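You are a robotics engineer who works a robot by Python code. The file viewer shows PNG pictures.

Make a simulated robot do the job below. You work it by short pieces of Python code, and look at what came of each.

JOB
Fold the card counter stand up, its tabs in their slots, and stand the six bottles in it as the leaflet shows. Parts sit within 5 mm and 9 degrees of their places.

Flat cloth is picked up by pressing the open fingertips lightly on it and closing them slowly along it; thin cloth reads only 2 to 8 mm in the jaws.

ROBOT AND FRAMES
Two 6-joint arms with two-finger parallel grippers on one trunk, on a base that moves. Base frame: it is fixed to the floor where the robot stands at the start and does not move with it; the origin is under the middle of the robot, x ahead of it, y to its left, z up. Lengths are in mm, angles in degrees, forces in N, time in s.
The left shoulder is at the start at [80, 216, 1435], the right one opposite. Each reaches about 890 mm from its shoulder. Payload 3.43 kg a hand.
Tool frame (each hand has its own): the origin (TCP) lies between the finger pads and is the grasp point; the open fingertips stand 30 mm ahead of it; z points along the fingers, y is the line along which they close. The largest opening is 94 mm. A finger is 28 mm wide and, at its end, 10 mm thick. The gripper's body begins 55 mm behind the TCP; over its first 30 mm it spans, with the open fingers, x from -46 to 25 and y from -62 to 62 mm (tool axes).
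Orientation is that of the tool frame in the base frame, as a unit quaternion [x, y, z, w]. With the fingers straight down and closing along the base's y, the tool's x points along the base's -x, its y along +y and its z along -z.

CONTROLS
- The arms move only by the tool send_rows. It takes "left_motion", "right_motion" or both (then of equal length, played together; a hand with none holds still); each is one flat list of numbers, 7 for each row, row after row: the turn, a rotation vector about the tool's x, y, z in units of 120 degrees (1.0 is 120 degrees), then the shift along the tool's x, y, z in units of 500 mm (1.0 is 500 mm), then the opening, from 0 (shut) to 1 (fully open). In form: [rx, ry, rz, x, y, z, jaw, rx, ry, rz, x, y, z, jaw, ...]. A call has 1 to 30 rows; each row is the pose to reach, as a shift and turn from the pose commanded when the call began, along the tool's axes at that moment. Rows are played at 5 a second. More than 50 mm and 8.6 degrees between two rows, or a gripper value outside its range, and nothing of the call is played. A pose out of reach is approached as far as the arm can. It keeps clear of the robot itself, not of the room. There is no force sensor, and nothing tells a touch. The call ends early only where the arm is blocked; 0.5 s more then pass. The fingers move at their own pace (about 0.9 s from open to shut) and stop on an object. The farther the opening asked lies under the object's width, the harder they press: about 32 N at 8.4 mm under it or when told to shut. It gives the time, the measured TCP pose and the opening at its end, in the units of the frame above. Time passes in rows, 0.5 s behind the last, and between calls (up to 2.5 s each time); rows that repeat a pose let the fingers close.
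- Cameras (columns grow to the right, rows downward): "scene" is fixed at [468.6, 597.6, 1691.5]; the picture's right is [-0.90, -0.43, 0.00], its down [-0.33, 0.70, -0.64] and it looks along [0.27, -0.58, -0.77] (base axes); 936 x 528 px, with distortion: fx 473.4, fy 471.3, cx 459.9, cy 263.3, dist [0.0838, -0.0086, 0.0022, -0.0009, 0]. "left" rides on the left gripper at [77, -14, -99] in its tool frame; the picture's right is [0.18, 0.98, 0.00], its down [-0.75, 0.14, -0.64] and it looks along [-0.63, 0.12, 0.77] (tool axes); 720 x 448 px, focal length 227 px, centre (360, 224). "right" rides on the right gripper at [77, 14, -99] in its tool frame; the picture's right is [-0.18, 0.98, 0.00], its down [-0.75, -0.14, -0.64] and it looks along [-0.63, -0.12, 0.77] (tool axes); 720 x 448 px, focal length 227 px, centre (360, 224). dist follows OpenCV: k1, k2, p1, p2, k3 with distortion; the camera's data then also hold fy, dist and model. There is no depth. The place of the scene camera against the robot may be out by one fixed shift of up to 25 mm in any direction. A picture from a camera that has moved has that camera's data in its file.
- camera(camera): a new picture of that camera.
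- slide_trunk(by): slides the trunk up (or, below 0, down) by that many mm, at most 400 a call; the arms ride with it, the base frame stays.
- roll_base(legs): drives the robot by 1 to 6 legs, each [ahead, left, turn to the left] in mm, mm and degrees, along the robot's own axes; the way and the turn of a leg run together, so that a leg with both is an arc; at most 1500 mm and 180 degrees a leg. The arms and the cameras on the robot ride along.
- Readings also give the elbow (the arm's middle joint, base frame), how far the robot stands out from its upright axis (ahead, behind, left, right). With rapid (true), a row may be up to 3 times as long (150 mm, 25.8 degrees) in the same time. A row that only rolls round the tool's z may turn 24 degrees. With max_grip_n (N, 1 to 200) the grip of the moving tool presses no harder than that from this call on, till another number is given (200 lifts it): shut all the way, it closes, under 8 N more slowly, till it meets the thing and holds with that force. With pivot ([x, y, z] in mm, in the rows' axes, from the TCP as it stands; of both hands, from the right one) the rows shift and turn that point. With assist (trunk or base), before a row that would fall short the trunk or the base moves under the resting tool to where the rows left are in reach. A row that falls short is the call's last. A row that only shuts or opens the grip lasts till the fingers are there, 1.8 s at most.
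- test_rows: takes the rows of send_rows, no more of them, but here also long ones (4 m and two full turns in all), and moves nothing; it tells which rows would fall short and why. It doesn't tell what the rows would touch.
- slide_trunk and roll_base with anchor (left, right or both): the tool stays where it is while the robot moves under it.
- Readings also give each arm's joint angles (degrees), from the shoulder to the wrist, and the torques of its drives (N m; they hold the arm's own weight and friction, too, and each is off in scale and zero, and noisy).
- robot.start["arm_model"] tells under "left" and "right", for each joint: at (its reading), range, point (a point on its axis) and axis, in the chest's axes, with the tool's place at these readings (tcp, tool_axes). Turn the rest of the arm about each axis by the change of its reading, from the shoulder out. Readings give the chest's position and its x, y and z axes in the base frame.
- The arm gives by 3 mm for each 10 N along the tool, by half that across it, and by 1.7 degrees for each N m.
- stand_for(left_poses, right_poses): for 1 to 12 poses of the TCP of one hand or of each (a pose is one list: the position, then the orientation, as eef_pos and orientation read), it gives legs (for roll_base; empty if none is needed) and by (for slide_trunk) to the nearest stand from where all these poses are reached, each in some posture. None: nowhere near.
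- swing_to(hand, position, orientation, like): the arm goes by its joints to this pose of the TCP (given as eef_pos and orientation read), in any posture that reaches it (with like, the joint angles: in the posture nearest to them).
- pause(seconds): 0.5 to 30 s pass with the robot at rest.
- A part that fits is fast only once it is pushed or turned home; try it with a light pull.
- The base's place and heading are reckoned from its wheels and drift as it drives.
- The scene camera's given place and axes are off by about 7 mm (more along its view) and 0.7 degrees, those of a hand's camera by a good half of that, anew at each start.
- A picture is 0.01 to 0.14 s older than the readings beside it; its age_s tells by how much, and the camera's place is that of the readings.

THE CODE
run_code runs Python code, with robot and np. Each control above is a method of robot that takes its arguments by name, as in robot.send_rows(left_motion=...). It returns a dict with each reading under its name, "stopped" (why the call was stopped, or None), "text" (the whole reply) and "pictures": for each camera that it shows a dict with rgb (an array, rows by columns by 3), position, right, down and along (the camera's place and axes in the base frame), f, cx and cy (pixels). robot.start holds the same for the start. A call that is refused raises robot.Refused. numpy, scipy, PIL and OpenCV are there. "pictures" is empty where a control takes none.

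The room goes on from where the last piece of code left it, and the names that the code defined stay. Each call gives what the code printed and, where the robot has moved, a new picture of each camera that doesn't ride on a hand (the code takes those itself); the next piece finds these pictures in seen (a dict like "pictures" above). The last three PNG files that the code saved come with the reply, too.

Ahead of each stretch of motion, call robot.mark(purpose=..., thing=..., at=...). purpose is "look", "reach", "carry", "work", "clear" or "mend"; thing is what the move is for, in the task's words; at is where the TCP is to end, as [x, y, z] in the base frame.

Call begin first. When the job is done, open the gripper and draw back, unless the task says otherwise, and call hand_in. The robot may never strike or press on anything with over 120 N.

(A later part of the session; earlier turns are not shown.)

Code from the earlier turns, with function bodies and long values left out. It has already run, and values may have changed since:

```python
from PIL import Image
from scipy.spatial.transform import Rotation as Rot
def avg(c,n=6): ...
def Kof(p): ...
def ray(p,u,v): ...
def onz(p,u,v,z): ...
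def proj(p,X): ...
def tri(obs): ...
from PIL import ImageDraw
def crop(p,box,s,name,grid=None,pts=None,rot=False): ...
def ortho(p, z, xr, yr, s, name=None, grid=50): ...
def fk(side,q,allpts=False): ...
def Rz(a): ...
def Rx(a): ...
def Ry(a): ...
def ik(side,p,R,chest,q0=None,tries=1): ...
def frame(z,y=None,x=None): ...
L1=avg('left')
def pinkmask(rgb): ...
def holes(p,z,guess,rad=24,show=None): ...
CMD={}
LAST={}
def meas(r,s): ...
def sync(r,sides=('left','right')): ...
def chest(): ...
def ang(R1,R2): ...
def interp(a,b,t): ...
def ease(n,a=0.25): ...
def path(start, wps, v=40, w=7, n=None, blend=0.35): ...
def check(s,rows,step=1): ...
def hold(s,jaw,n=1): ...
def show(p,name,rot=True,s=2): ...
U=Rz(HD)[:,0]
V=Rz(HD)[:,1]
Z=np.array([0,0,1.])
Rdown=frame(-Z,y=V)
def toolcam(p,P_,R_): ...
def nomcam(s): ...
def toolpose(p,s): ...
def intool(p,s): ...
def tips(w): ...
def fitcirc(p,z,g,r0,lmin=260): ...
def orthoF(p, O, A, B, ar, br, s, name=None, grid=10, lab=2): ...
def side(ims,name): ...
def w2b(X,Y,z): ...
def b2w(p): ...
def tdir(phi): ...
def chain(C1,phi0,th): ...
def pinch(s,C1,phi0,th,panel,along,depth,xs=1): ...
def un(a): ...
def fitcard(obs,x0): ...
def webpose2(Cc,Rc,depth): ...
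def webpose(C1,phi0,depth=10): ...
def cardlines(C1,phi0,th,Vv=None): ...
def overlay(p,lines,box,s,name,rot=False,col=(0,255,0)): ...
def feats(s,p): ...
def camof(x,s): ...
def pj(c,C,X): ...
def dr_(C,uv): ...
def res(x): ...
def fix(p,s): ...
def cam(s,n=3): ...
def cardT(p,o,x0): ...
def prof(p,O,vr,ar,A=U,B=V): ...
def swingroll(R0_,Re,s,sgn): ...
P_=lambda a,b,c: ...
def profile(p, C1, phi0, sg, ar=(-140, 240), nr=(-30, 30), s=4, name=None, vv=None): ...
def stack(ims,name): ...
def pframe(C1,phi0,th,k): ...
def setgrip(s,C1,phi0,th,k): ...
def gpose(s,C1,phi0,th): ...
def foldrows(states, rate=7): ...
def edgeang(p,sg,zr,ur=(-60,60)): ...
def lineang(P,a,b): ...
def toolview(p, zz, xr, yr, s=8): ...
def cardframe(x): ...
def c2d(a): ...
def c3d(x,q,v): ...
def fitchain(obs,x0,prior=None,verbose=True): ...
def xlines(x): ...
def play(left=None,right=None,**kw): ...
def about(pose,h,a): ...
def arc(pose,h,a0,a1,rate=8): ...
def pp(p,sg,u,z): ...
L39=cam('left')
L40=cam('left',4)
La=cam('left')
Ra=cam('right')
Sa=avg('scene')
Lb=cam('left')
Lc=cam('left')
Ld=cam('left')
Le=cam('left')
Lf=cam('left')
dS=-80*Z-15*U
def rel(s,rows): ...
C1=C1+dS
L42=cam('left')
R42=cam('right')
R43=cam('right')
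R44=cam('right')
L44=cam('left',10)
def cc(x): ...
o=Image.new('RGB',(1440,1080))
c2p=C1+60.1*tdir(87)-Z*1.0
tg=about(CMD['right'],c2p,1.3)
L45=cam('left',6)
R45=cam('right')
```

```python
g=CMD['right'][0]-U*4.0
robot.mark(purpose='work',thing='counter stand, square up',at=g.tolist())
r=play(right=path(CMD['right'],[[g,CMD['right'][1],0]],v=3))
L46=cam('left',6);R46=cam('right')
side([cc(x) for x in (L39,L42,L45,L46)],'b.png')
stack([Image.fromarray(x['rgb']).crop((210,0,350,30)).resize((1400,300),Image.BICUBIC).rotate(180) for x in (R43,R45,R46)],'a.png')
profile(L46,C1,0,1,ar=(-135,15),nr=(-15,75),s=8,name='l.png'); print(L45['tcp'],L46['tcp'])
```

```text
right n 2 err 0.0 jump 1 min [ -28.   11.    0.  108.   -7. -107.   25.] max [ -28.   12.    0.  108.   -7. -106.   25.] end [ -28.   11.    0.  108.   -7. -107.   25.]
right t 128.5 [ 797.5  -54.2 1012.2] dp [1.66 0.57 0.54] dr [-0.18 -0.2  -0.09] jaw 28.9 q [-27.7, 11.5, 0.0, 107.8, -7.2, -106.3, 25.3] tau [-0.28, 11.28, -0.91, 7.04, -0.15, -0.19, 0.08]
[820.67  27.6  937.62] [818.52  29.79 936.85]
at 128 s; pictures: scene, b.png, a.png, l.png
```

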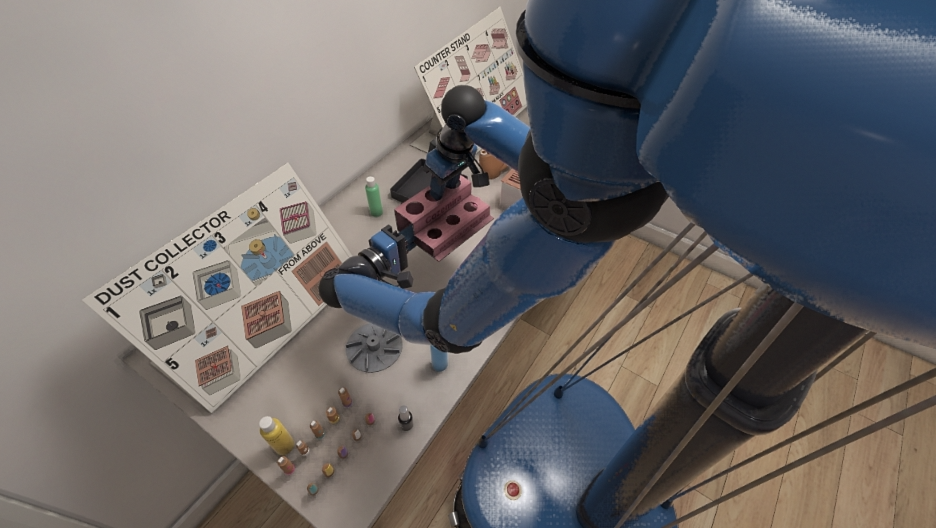

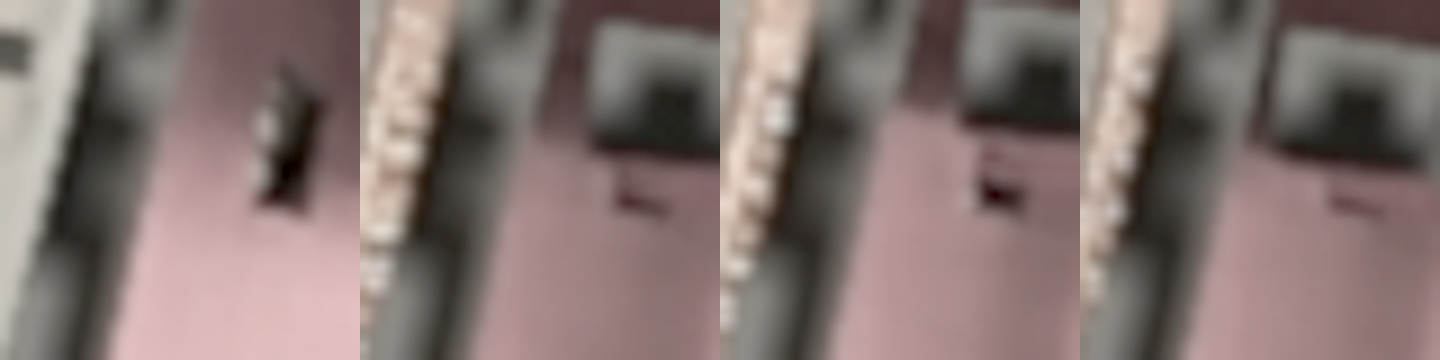

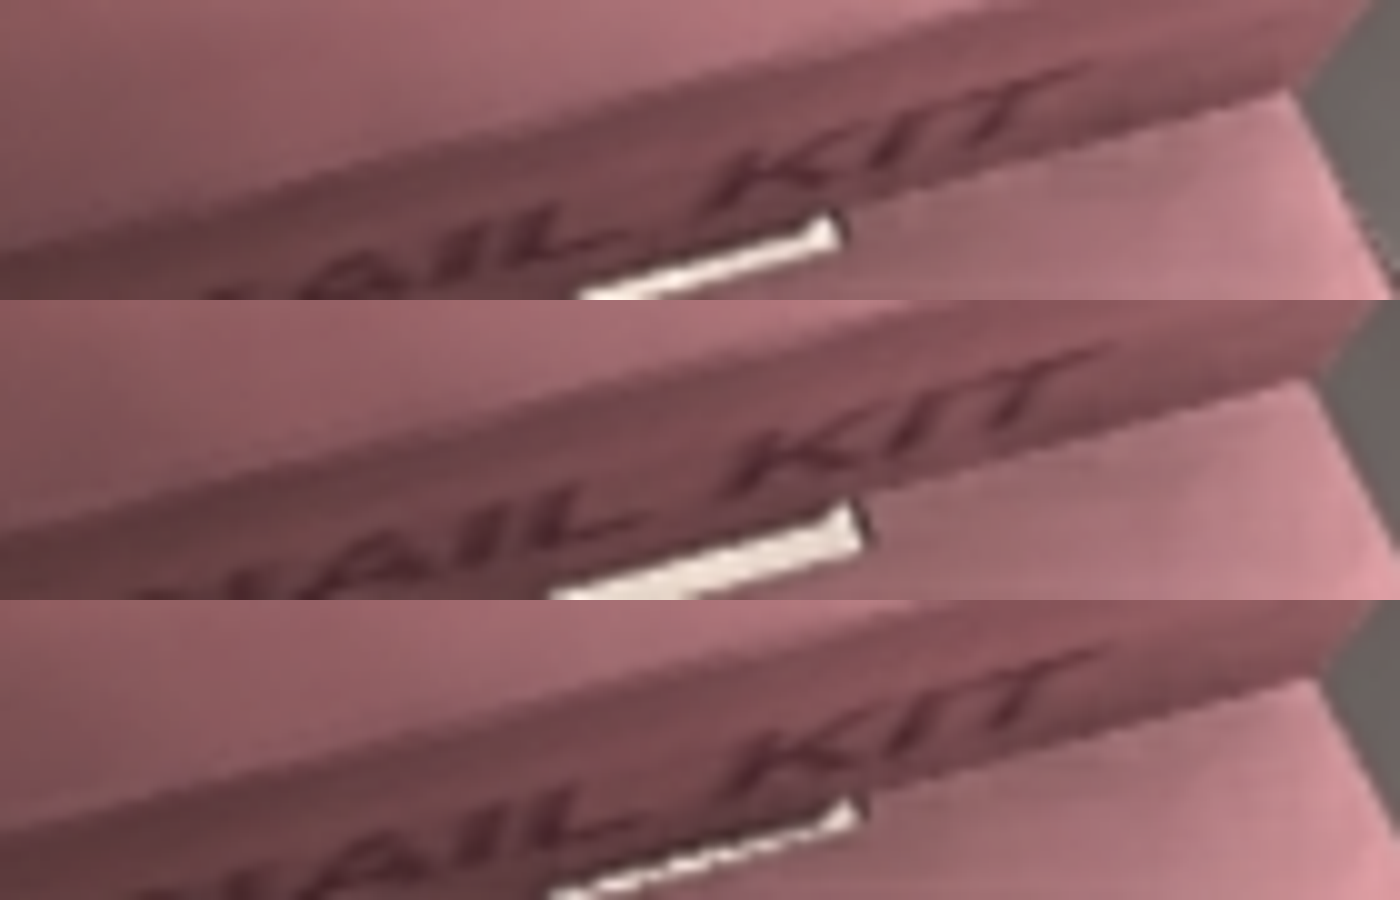

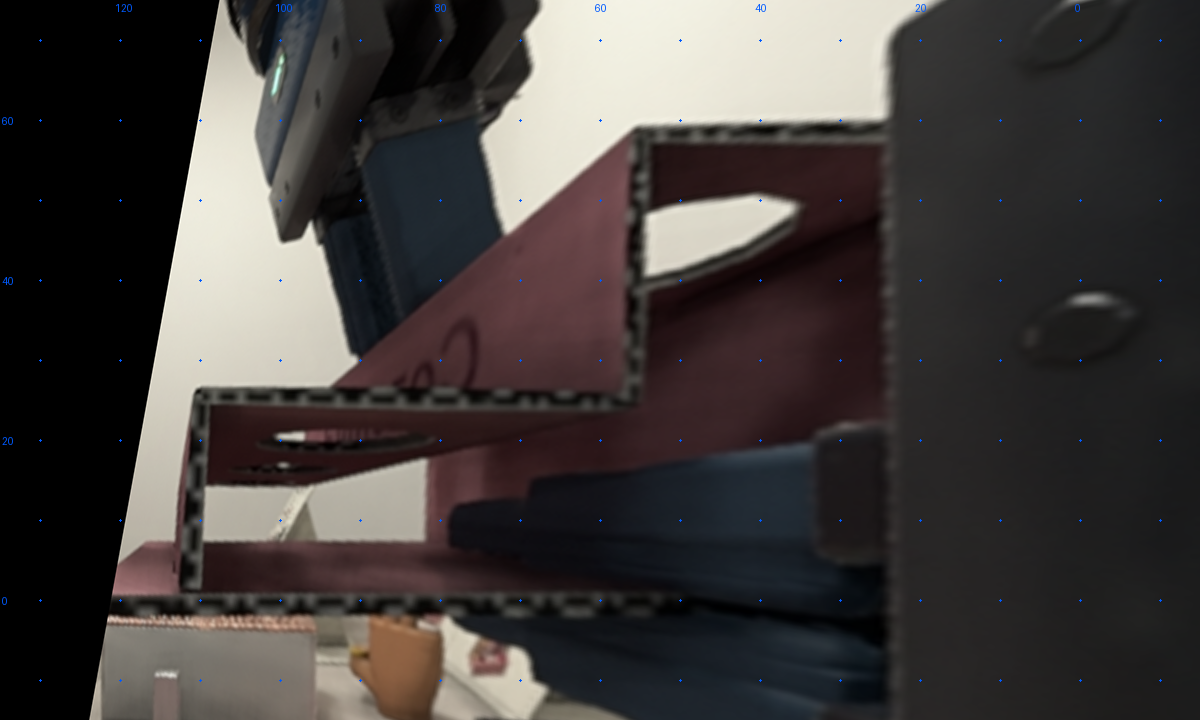

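```python
pL,RL,_=CMD['left']
g=pL+V*72
robot.mark(purpose='clear',thing='counter stand base',at=g.tolist())
r=play(left=hold('left',18,2)+path([pL,RL,18],[[g,RL,22]],v=22))
L47=cam('left',6);R47=cam('right')
stack([Image.fromarray(x['rgb']).crop((210,0,350,30)).resize((1400,300),Image.BICUBIC).rotate(180) for x in (R45,R46,R47)],'a.png')
profile(L47,C1,0,1,ar=(-135,15),nr=(-15,75),s=8,name='l.png'); show(L47,'b.png')
```

```text
left n 7 err 0.0 jump 3 min [   7.   15.    0.   47.   83. -105.  -25.] max [ 16.  19.   0.  52.  87. -96. -23.] end [  16.   19.    0.   47.   83. -105.  -25.]
left t 130.9 [840.5  97.8 935.4] dp [-1.68  0.97 -2.38] dr [0.26 0.12 0.13] jaw 21.2 q [16.4, 18.3, 0.0, 47.2, 82.9, -104.7, -25.2] tau [-1.21, 13.14, -0.29, 6.29, 1.16, -0.56, 0.13]
at 131 s; pictures: scene, a.png, l.png, b.png
```

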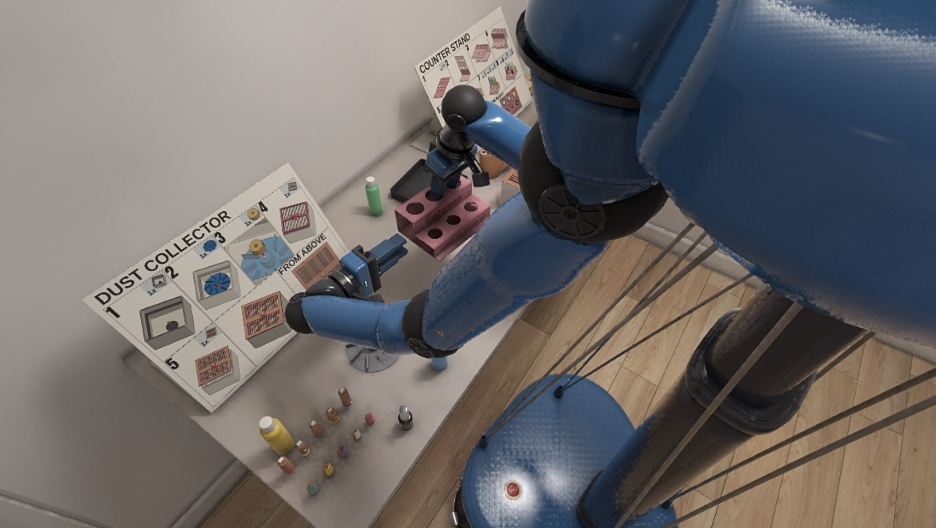

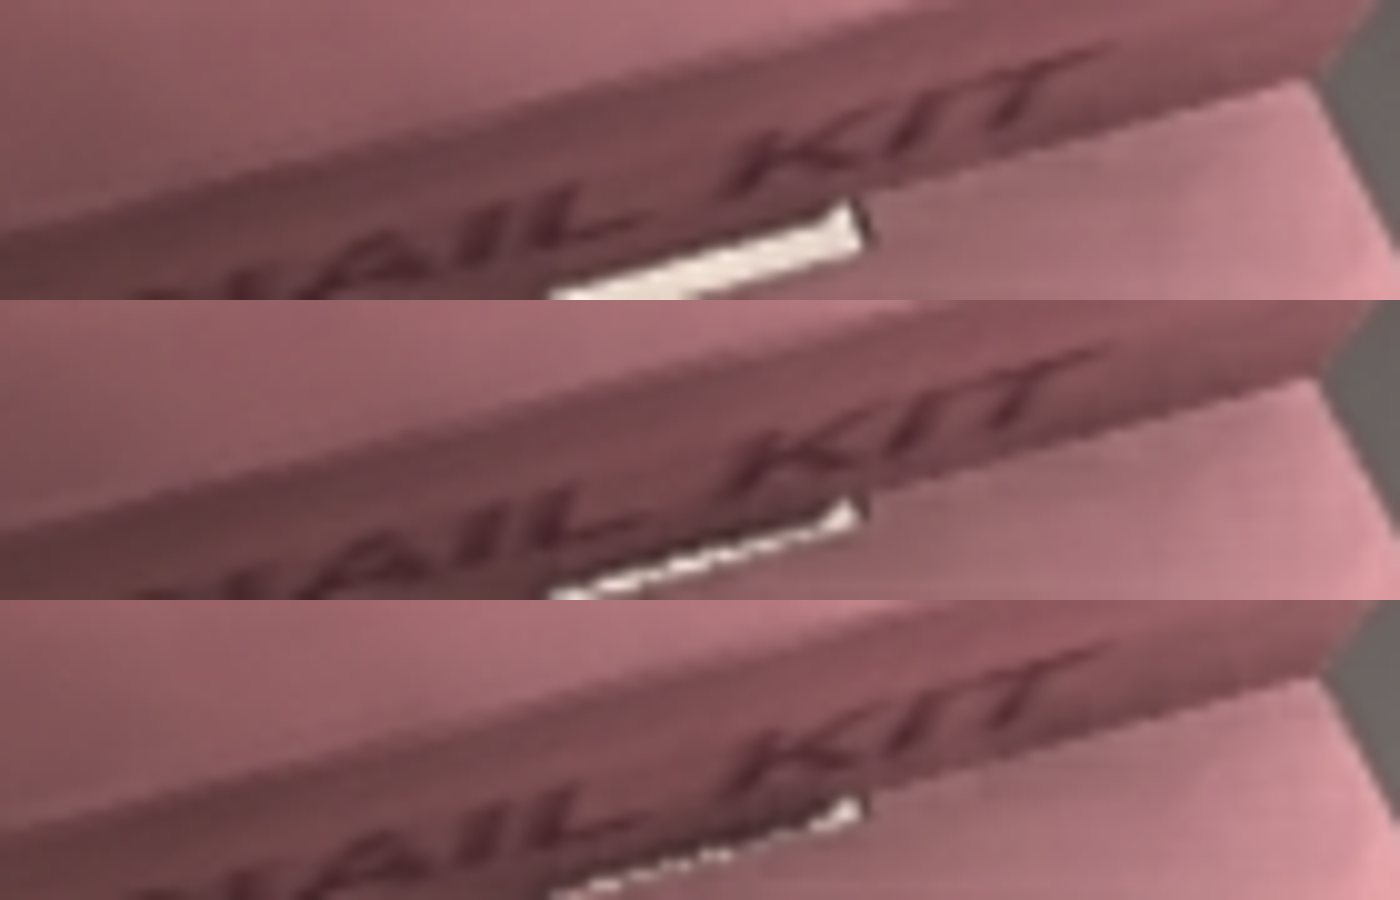

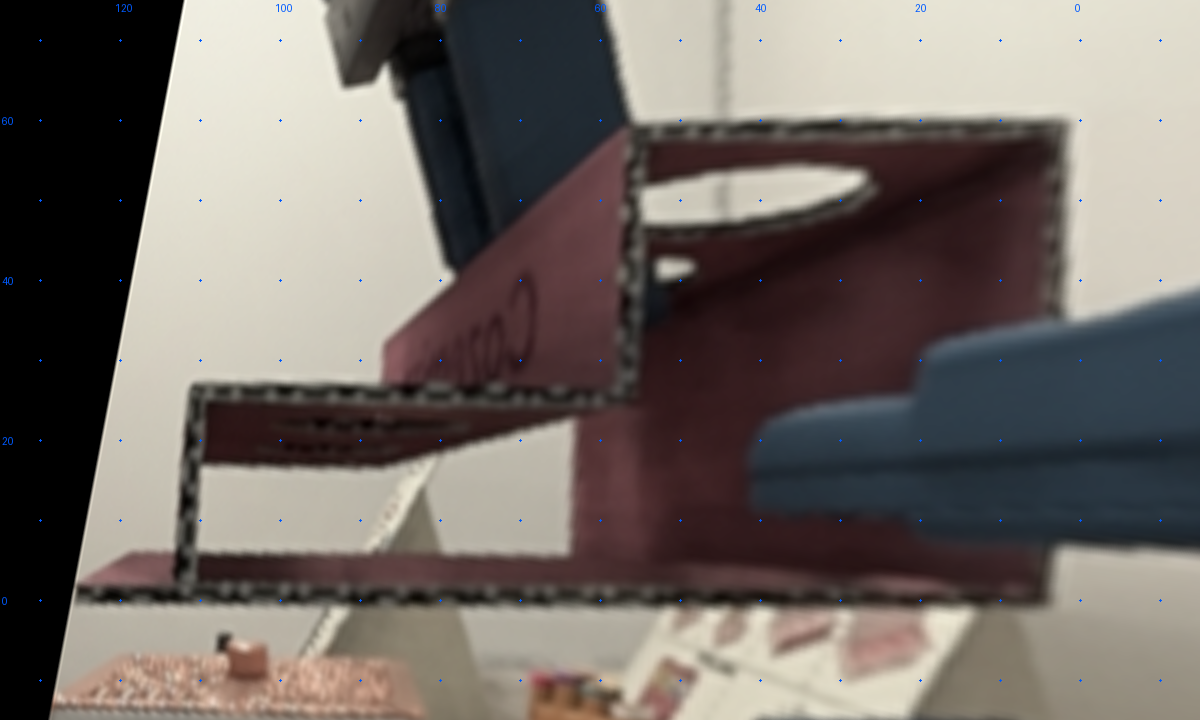

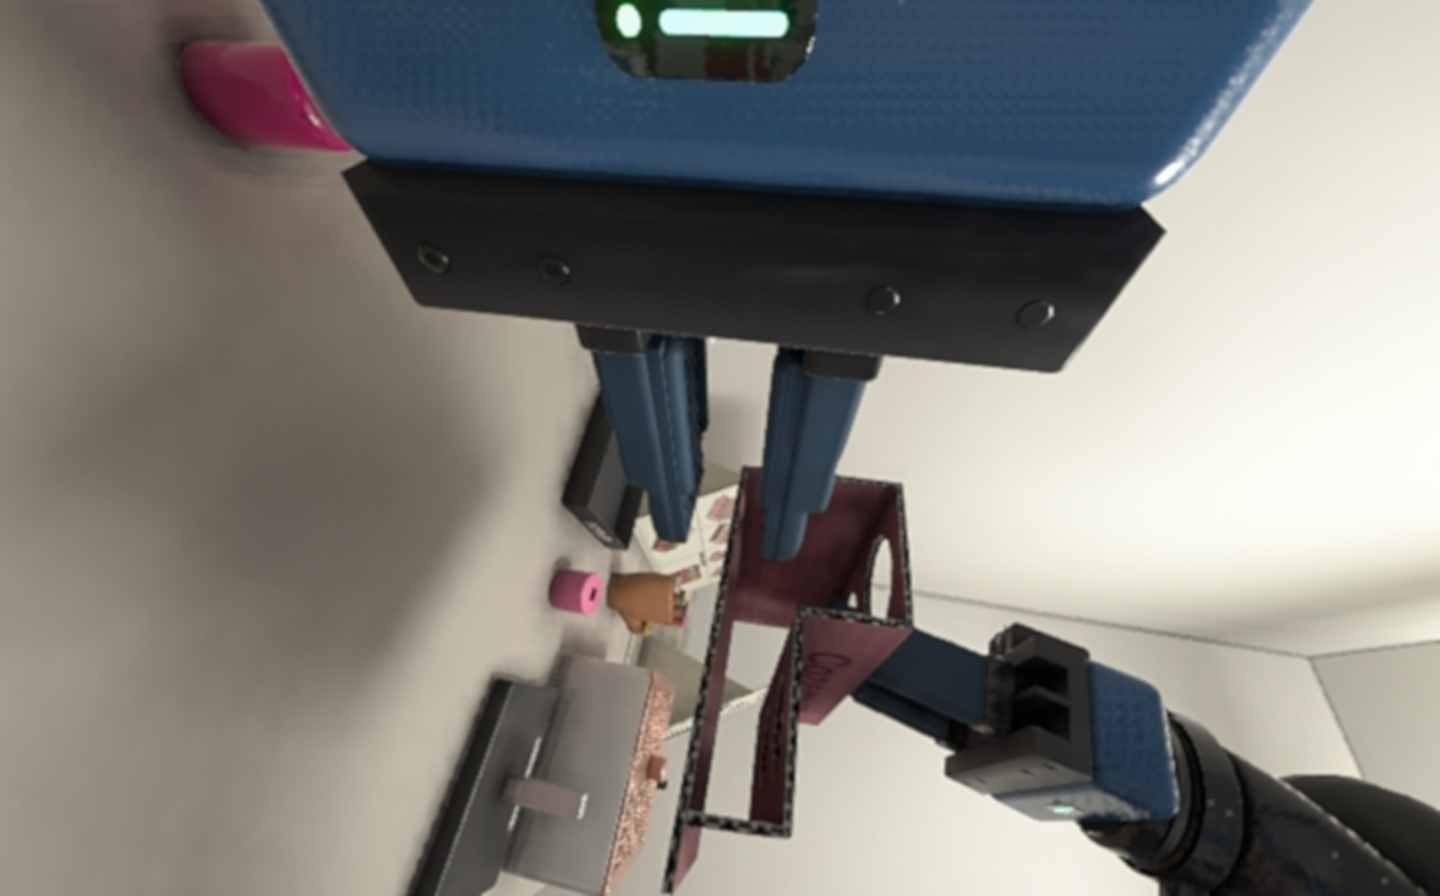

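```python
Sb=avg('scene')
# cap-top pixels in earlier pictures
def up(p,a): return (p,)+un(a)
print('yellow top',tri([up(Ra,(857,768)),(Sa,531/2-.25,846/2-.25)]))
print('yellow foot',onz(Ra,*un((948,748)),759.5))
print('green top',tri([up(R42,(671,437)),(Sb,370,179.5)]))
print('pink top',up(Ra,(905,527))[1:], 'foot',onz(Ra,*un((984,515)),759.5))
vis=[]
for k in ['L0','L1','L2','L7','R7','R11','R1','Ra','R15','R20','R24','L11f','L25','L34']:
    p_=globals()[k]
    if not p_.get('fixed'): p_=fix(p_,'left' if k[0]=='L' else 'right')
    for nm,X in (('yellow',(880,470,820)),('green',(1045,-120,820)),('blue',(688,196,820)),('black',(692,338,790)),('pink',(928,126,790)),('white',(530,-830,790))):
        d=np.array(X)-p_['position']
        if d@p_['along']>0:
            u=proj(p_,X)[0]
            if 10<u[0]<710 and 5<u[1]<300: vis.append((nm,k,u.round(),round(np.linalg.norm(d))))
for v_ in sorted(vis,key=lambda a:a[0]): print(v_)
```

```text
yellow top (array([877.46, 459.56, 888.67]), [array([6.3, 7. ]), array([8.4, 8. ])])
yellow foot [857.92 462.46 759.5 ]
green top (array([1060.77, -135.04,  887.33]), [array([-2.1,  9.3]), array([1.5, 7.5])])
pink top (267.0, 184.0) foot [918.87 126.48 759.5 ]
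('black', 'L0', array([384., 232.]), 377)
('black', 'R15', array([304., 219.]), 684)
('black', 'R20', array([346., 233.]), 700)
('black', 'R24', array([221., 103.]), 602)
('blue', 'L0', array([292., 231.]), 347)
('blue', 'Ra', array([161.,  15.]), 448)
('blue', 'R15', array([308., 245.]), 558)
('blue', 'R20', array([352., 258.]), 572)
('blue', 'R24', array([212., 142.]), 475)
('green', 'L1', array([146., 242.]), 468)
('green', 'L2', array([147., 241.]), 468)
('green', 'L7', array([482., 291.]), 509)
('green', 'R7', array([378., 172.]), 470)
('green', 'R11', array([378., 173.]), 461)
('green', 'R1', array([436., 283.]), 458)
('green', 'R20', array([642., 282.]), 494)
('green', 'L11f', array([482., 291.]), 509)
('pink', 'L0', array([264., 298.]), 565)
('pink', 'L1', array([284., 136.]), 304)
('pink', 'L2', array([285., 136.]), 305)
('pink', 'R7', array([518.,  33.]), 426)
('pink', 'R11', array([523.,  29.]), 418)
('pink', 'R1', array([587., 168.]), 439)
('pink', 'Ra', array([245., 191.]), 499)
('pink', 'R15', array([409., 255.]), 591)
('pink', 'R20', array([456., 236.]), 569)
('pink', 'R24', array([272., 245.]), 586)
('white', 'L7', array([412.,  64.]), 1102)
('white', 'L11f', array([412.,  64.]), 1102)
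('white', 'L25', array([419.,  95.]), 1117)
('white', 'L34', array([412., 117.]), 1134)
('yellow', 'L1', array([648.,  42.]), 349)
('yellow', 'L2', array([650.,  42.]), 349)
('yellow', 'Ra', array([273.,  76.]), 734)
('yellow', 'R15', array([353., 180.]), 803)
('yellow', 'R20', array([382., 180.]), 802)
('yellow', 'R24', array([287., 136.]), 771)
at 131 s; pictures: none, as the robot has not moved
```

```python
C1now=C1-5.0*U; C1now[2]=C1[2]+0.7
C1T=np.array([800.,-10.,759.5+1.25])
dR=C1T-C1now; print(dR)
pR,RR,_=CMD['right']
gR=pR+dR-Z*0.5
rowsR=path(CMD['right'],[[gR+Z*22,RR,0,28],[gR,RR,0,6]],v=28)
Y0=np.array([873.,466.,759.5])
gL=Y0-15*U; gL[2]=962
pL,RL,_=CMD['left']
Rh=Rot.from_rotvec(0.45*Rot.from_matrix(Rdown@RL.T).as_rotvec()).as_matrix()@RL
rowsL=path(CMD['left'],[[pL+V*150-U*45+Z*30,Rh,35],[gL,Rdown,46]],v=40,w=8)
check('left',rowsL);check('right',rowsR)
for p_,R_,j_ in rowsL[::2]: print(p_.round(), (p_-R_[:,2]*200).round(), (p_+R_@np.array([-46,62,-70])).round(),(p_+R_@np.array([-46,-62,-70])).round())
```

```text
[ -31.53   25.65 -177.73]
left n 13 err 27.1 jump 10 min [  18.    9.    0.   51.    0. -115.  -42.] max [  41.   17.    0.  100.   81. -105.  -13.] end [  41.   11.    0.  100.    0. -111.  -42.]
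right n 12 err 0.0 jump 4 min [ -32.    3.    0.   85.   -8. -105.   25.] max [-28.  11.   0. 107.  -7. -77.  34.] end [-32.   4.   0.  85.  -8. -77.  34.]
[842. 106. 940.] [901. 297. 948.] [908. 162. 881.] [ 906.  157. 1004.]
[843. 163. 950.] [ 899.  346. 1009.] [912. 231. 912.] [ 901.  196. 1030.]
[844. 225. 962.] [ 893.  385. 1071.] [915. 300. 948.] [ 895.  235. 1052.]
[846. 291. 966.] [ 885.  416. 1117.] [918. 366. 978.] [ 890.  277. 1060.]
[851. 361. 965.] [ 876.  441. 1146.] [ 920.  429. 1002.] [ 887.  322. 1055.]
[856. 430. 963.] [ 865.  461. 1161.] [ 921.  486. 1022.] [ 885.  369. 1042.]
[859. 470. 962.] [ 859.  470. 1162.] [ 921.  516. 1032.] [ 884.  398. 1032.]
at 131 s; pictures: none, as the robot has not moved
```

```python
def rmix(A,B,t): return Rot.from_rotvec(t*Rot.from_matrix(B@A.T).as_rotvec()).as_matrix()@A
gL[2]=955
rowsL=path(CMD['left'],[[pL+V*110-U*20-Z*5,rmix(RL,Rdown,.6),35],[pL+V*230-U*70,rmix(RL,Rdown,.92),42],[gL,Rdown,46]],v=42,w=8.3)
e=check('left',rowsL)
if e<1:
    robot.mark(purpose='carry',thing='counter stand to the table (left hand on to the yellow bottle)',at=gR.tolist())
    r=play(left=rowsL,right=rowsR)
    L48=cam('left');R48=cam('right'); show(L48,'l.png'); show(R48,'r.png')
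```

```text
left n 15 err 0.0 jump 8 min [  17.    5.    0.   50.    0. -113.  -42.] max [  41.   18.    0.  103.   81. -105.  -11.] end [  41.   11.    0.   99.    0. -110.  -42.]
left n 15 err 0.0 jump 8 min [  17.    5.    0.   50.    0. -113.  -42.] max [  41.   18.    0.  103.   81. -105.  -11.] end [  41.   11.    0.   99.    0. -110.  -42.]
right n 12 err 0.0 jump 4 min [ -32.    3.    0.   85.   -8. -105.   25.] max [-28.  11.   0. 107.  -7. -77.  34.] end [-32.   4.   0.  85.  -8. -77.  34.]
left t 135.2 [857.6 469.8 956.3] dp [-1.07 -0.64  1.3 ] dr [ 0.32 -0.16  0.18] jaw 45.6 q [41.1, 11.0, 0.0, 99.4, -0.3, -110.1, -41.3] tau [-0.61, 12.89, -0.36, 6.91, -0.01, -0.19, 0.08]
right t 135.2 [765.6 -28.4 838.9] dp [1.29 0.72 5.46] dr [-0.37  0.06 -0.12] jaw 28.4 q [-32.6, 4.1, 0.0, 85.4, -8.3, -77.6, 33.7] tau [0.12, 7.83, -0.8, 5.04, 0.18, 0.26, 0.09]
at 135 s; pictures: scene, l.png, r.png
```

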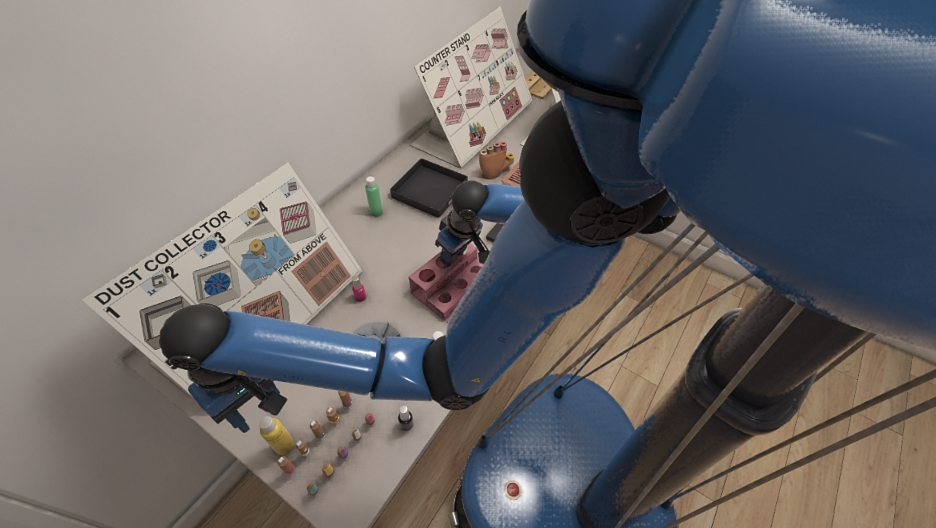

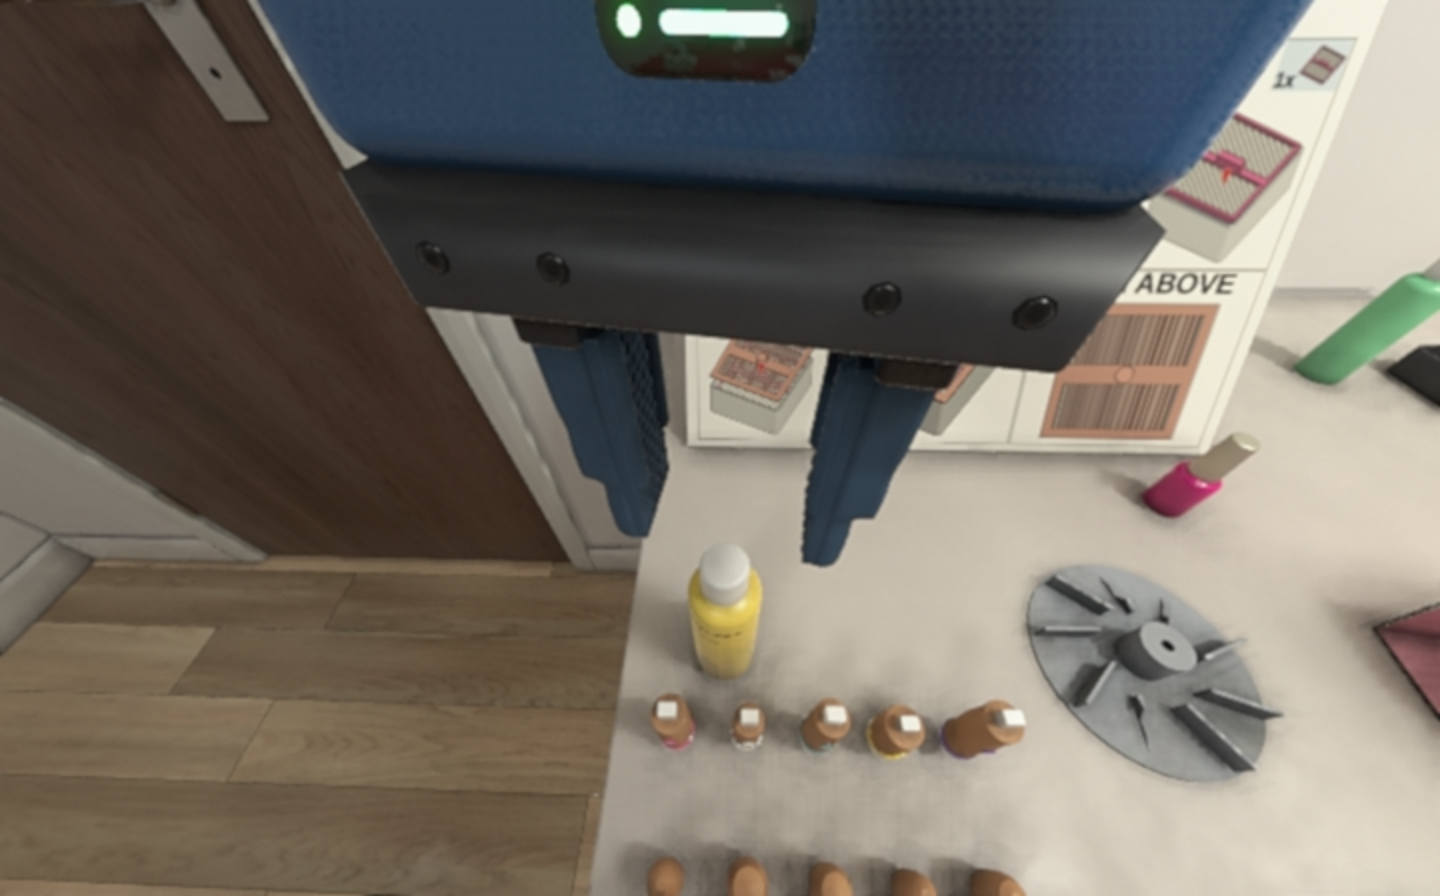

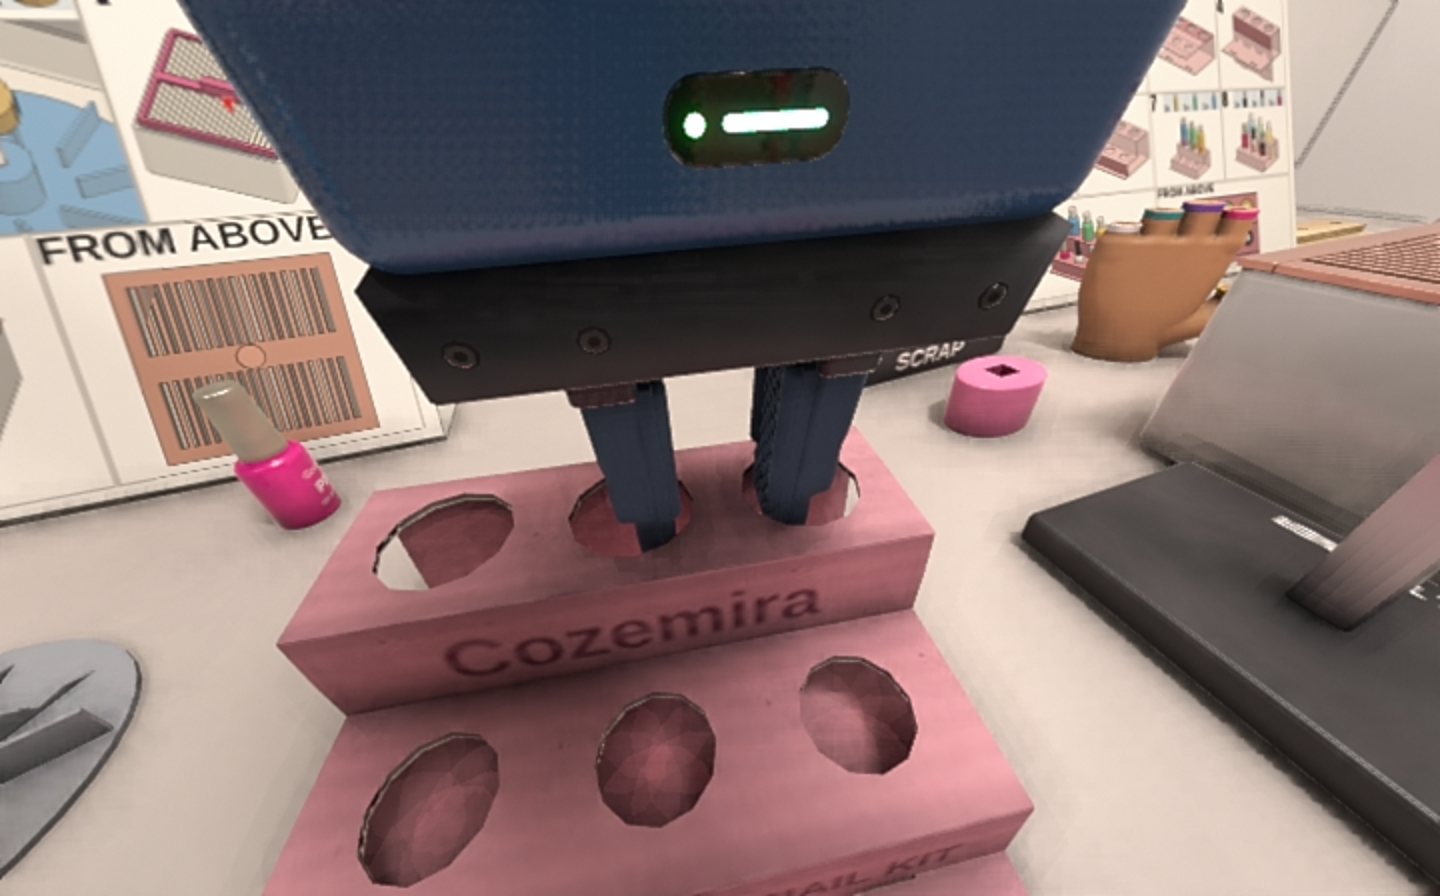

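```python
pR,RR,_=CMD['right']
p1=pR+Z*4.3+U*0.6
g=p1-RR[:,2]*34
robot.mark(purpose='clear',thing='counter stand',at=g.tolist())
r=play(right=[[p1,RR,0],[p1,RR,44.5],[p1,RR,44.5],[p1,RR,44.5]]+path([p1,RR,44.5],[[g,RR,44.5]],v=14))
R49=cam('right',6); show(R49,'r.png')
stack([Image.fromarray(x['rgb']).crop((210,0,350,30)).resize((1400,300),Image.BICUBIC).rotate(180) for x in (R47,R48,R49)],'a.png')
stack([orthoF(R49,np.r_[C1T[:2],759.5+62.6],U,V,(-65,15),(-100,100),6),orthoF(R49,np.r_[C1T[:2],759.5+28.4],U,V,(-120,-45),(-100,100),6)],'b.png')
```

```text
right n 8 err 0.0 jump 3 min [-33.   2.   0.  85.  -8. -84.  33.] max [-32.   4.   0.  93.  -8. -77.  33.] end [-33.   2.   0.  93.  -8. -84.  33.]
right t 137.5 [757.  -26.1 871.2] dp [0.14 0.71 0.52] dr [-0.02  0.12 -0.08] jaw 44.5 q [-32.9, 2.5, 0.0, 93.4, -7.7, -84.0, 33.1] tau [-0.24, 10.99, -1.21, 7.61, -0.12, 0.31, 0.01]
at 138 s; pictures: scene, r.png, a.png, b.png
```

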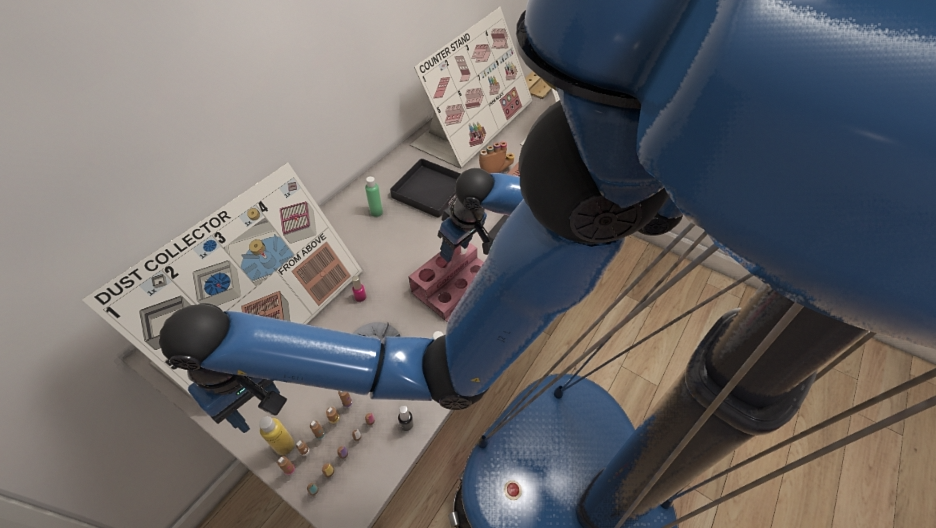

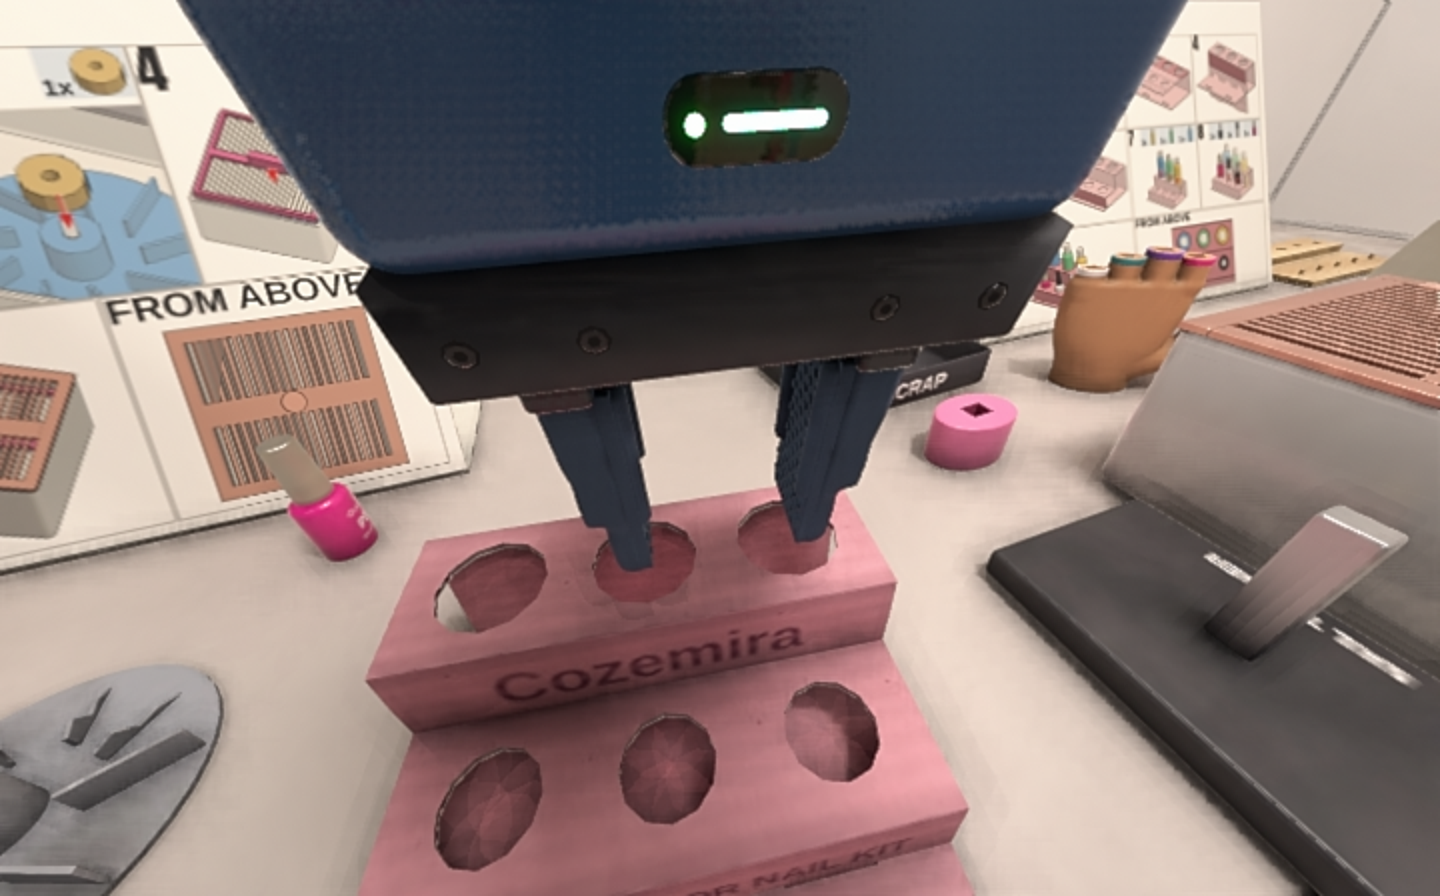

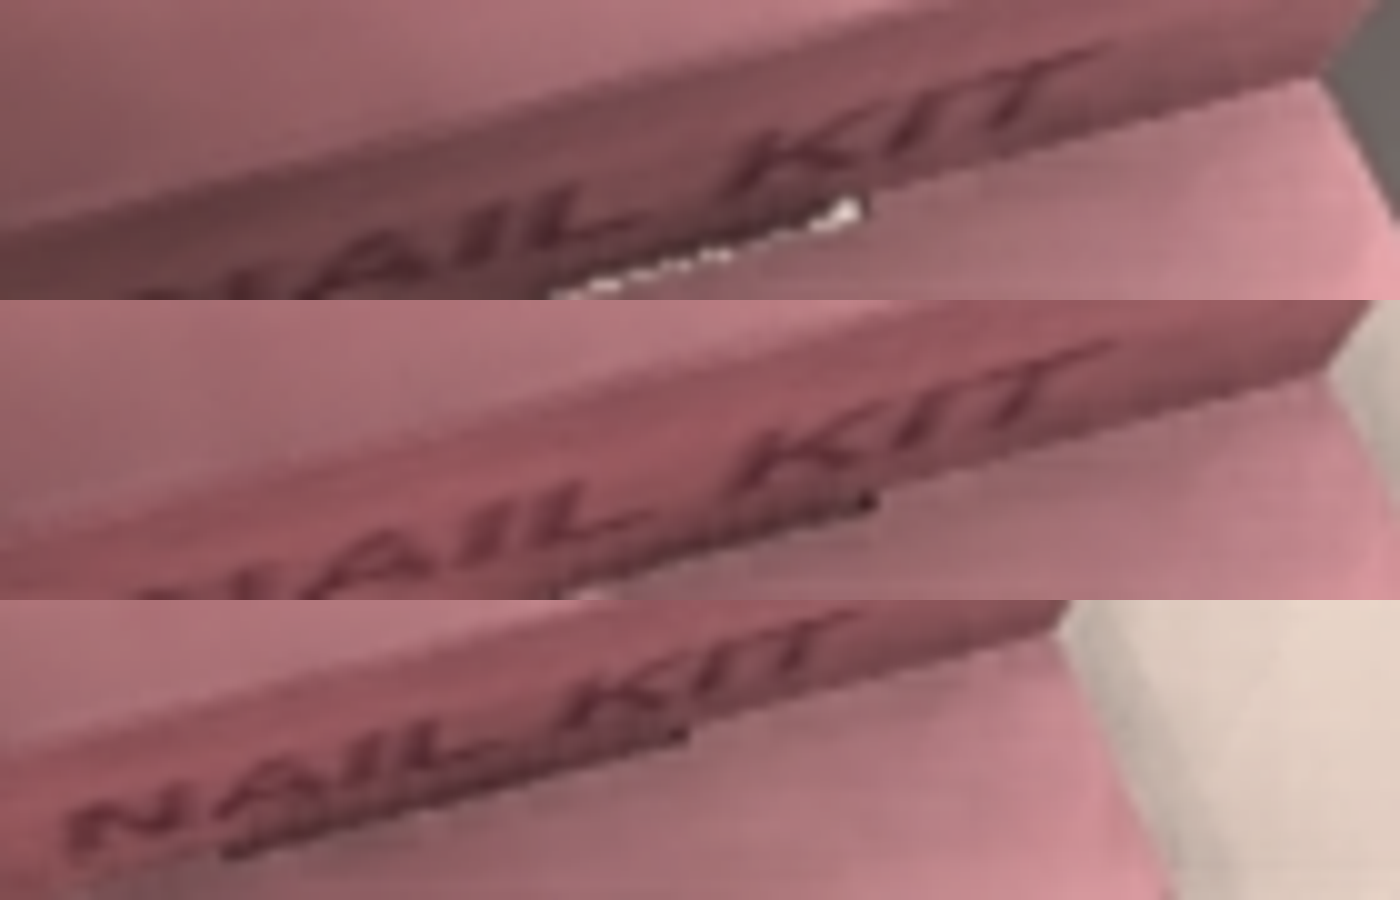

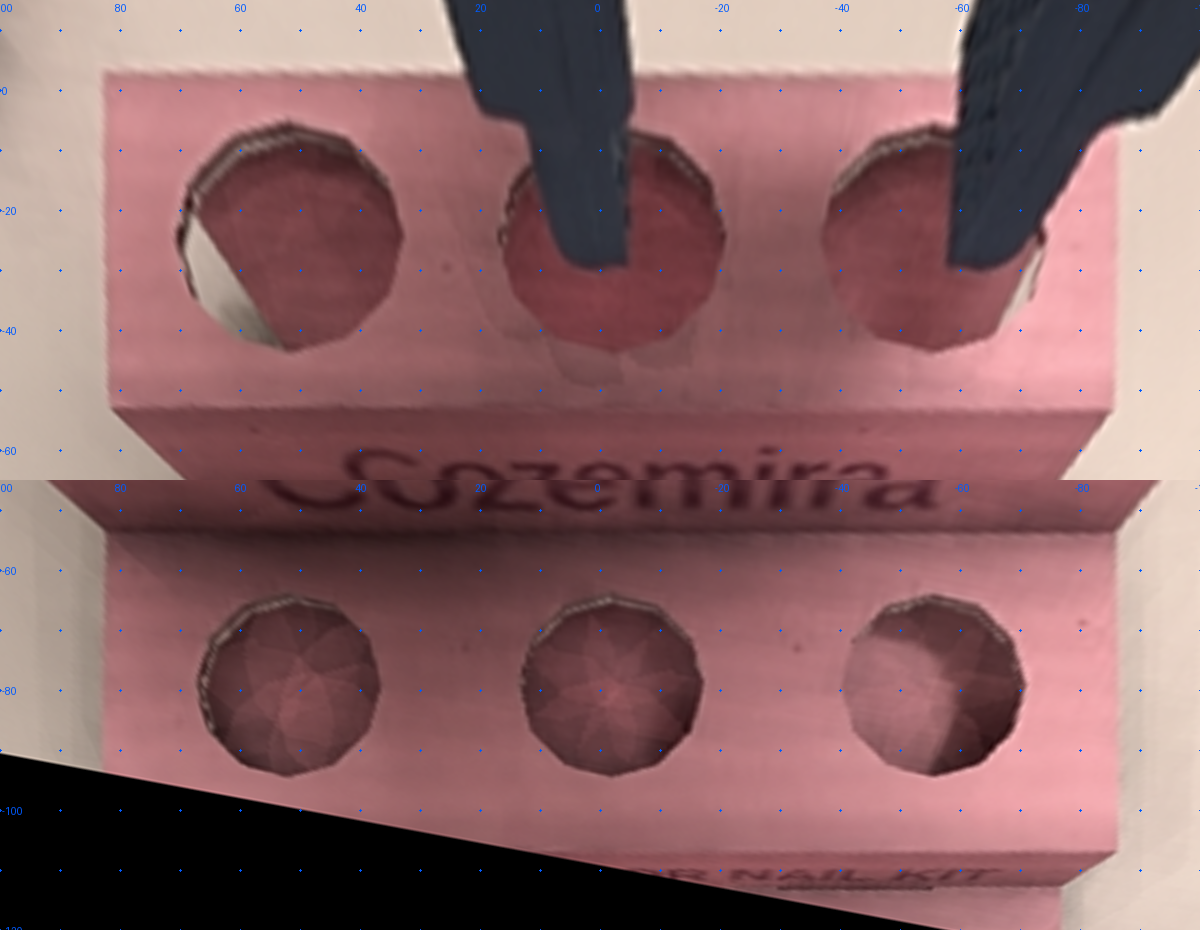

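```python
ZT=759.5
HOLE={'blue':(-24.3,51.6),'green':(-24.3,-2.1),'yellow':(-24.3,-55.6),'pink':(-79.2,51.8),'white':(-79.2,-2.0),'black':(-79.2,-55.7)}
HOLE={k:np.r_[(C1T+u*U+v*V)[:2],0] for k,(u,v) in HOLE.items()}
def rings(p,c,prof,s=8,half=45,rot=True,axis=None,extra=None,gam=1.0):
    # prof: list of (height, radius) above point c
    ax=Z if axis is None else axis/np.linalg.norm(axis); e1=np.cross(ax,V);e1/=np.linalg.norm(e1);e2=np.cross(ax,e1)
    hs=[h for h,_ in prof]; m=proj(p,c+ax*(min(hs)+max(hs))/2)[0]
    hx,hy=(half,half) if np.isscalar(half) else half
    x0,y0=int(m[0]-hx),int(m[1]-hy)
    a=Image.fromarray(p['rgb']).crop((x0,y0,x0+2*hx,y0+2*hy)).resize((2*hx*s,2*hy*s),Image.BICUBIC)
    if gam!=1: a=Image.fromarray((255*(np.array(a)/255.)**gam).astype(np.uint8))
    d=ImageDraw.Draw(a); th=np.radians(np.arange(0,360,10))
    for h,r_ in prof:
        uv=proj(p,c+ax*h+r_*(np.outer(np.cos(th),e1)+np.outer(np.sin(th),e2)))
        for u,v in uv:
            X,Y=(u-x0+.5)*s,(v-y0+.5)*s; d.ellipse([X-1,Y-1,X+1,Y+1],fill=(255,0,0))
    if extra is not None:
        for u,v in proj(p,extra):
            X,Y=(u-x0+.5)*s,(v-y0+.5)*s; d.ellipse([X-1,Y-1,X+1,Y+1],fill=(0,0,255))
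    return a.rotate(180) if rot else a
L48=cam('left',6)
ft=onz(L48,*un((725,678)),ZT); print(ft)
d_=(ft-L48['position'])*[1,1,0]; d_/=np.linalg.norm(d_); cY=ft+d_*16; print(cY)
rr=ray(L48,*un((725,564))); o=L48['position']; t_=((cY-o)[:2]@rr[:2])/(rr[:2]@rr[:2]); print(o+rr*t_)
prof=[(0,16.5),(90,16.5),(100,10),(118,10)]
side([rings(L48,cY,prof,8,(35,45)),rings(Ra,cY,prof,8,(35,45)),rings(fix(L1,'left'),cY,prof,8,(35,45))],'a.png')
```

```text
[848.26 474.69 759.5 ]
[864.16 472.85 759.5 ]
[864.1  472.38 877.39]
at 138 s; pictures: a.png
```

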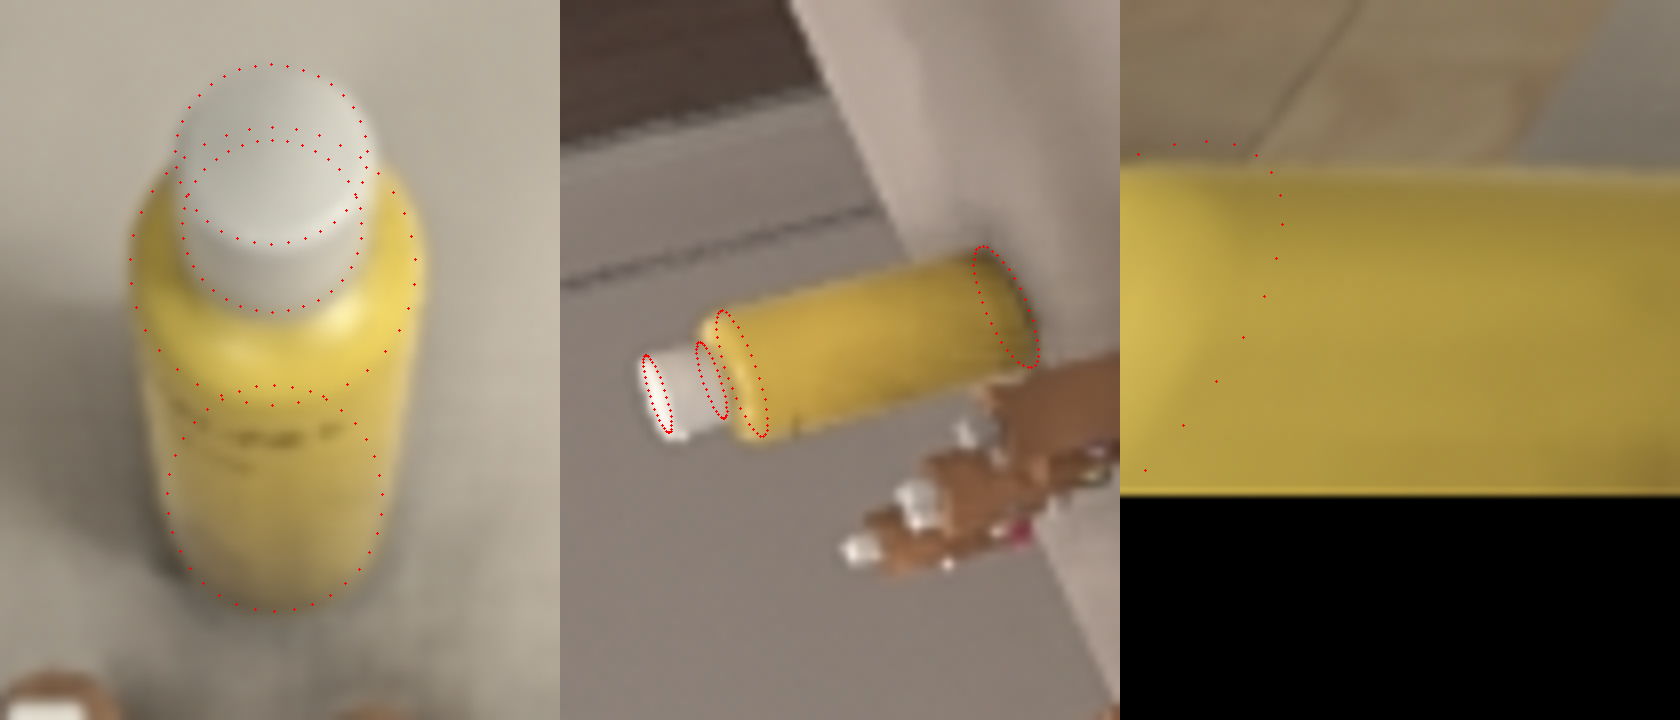

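```python
def offs(s,pic): return CMD[s][0]-0.5*(pic['tcp']+meas(LAST,s)[0])
Pp=C1T-106*U-2*V; Pp[2]=ZT+28.4+30
rowsR=path(CMD['right'],[[Pp+Z*38+U*14,Rdown,0,25],[Pp+Z*4,Rdown,0,15],[Pp-Z*6,Rdown,0,4]],v=25)
oL=offs('left',L48); print(oL)
gY=np.r_[863.8,472.7,ZT+118-15+30]
rowsL=path(CMD['left'],[[gY+oL+Z*30,Rdown,38],[gY+oL,Rdown,36,10]],v=15)
robot.mark(purpose='work',thing='counter stand tabs, press home (left hand reaches for the yellow bottle)',at=(Pp-Z*6).tolist())
r=play(left=rowsL,right=rowsR)
L50=cam('left');R50=cam('right'); show(R50,'r.png')
prof=[(0,16.8),(90,17),(99,10.5),(118,10.3)]
rings(L50,np.r_[gY[:2],ZT],prof,6,(60,65)).save('l.png')
```

```text
[ 0.92 -0.11 -1.85]
left n 8 err 0.0 jump 2 min [  41.   11.    0.   88.   -0. -109.  -42.] max [ 41.  11.   0.  98.  -0. -98. -41.] end [ 41.  11.   0.  88.  -0. -98. -41.]
right n 10 err 0.0 jump 4 min [-38.   2.   0.  83.  -7. -93.  33.] max [-33.   4.   0.  93.   0. -85.  38.] end [-38.   3.   0.  83.   0. -86.  38.]
left t 140.7 [864.7 473.4 892.7] dp [-0.02  0.81  2.05] dr [ 0.24  0.08 -0.05] jaw 36.2 q [41.3, 10.9, 0.0, 87.7, -0.3, -98.5, -41.3] tau [-1.37, 13.29, -0.08, 7.54, -0.01, -0.19, 0.12]
right t 140.7 [699.2  20.  818.8] dp [1.05 0.57 6.9 ] dr [-0.16 -0.32 -0.05] jaw 0.1 q [-38.1, 3.3, 0.0, 84.0, -0.2, -87.1, 38.4] tau [-0.65, 6.89, -0.94, 3.41, 0.34, 1.04, 0.07]
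at 141 s; pictures: scene, r.png, l.png
```

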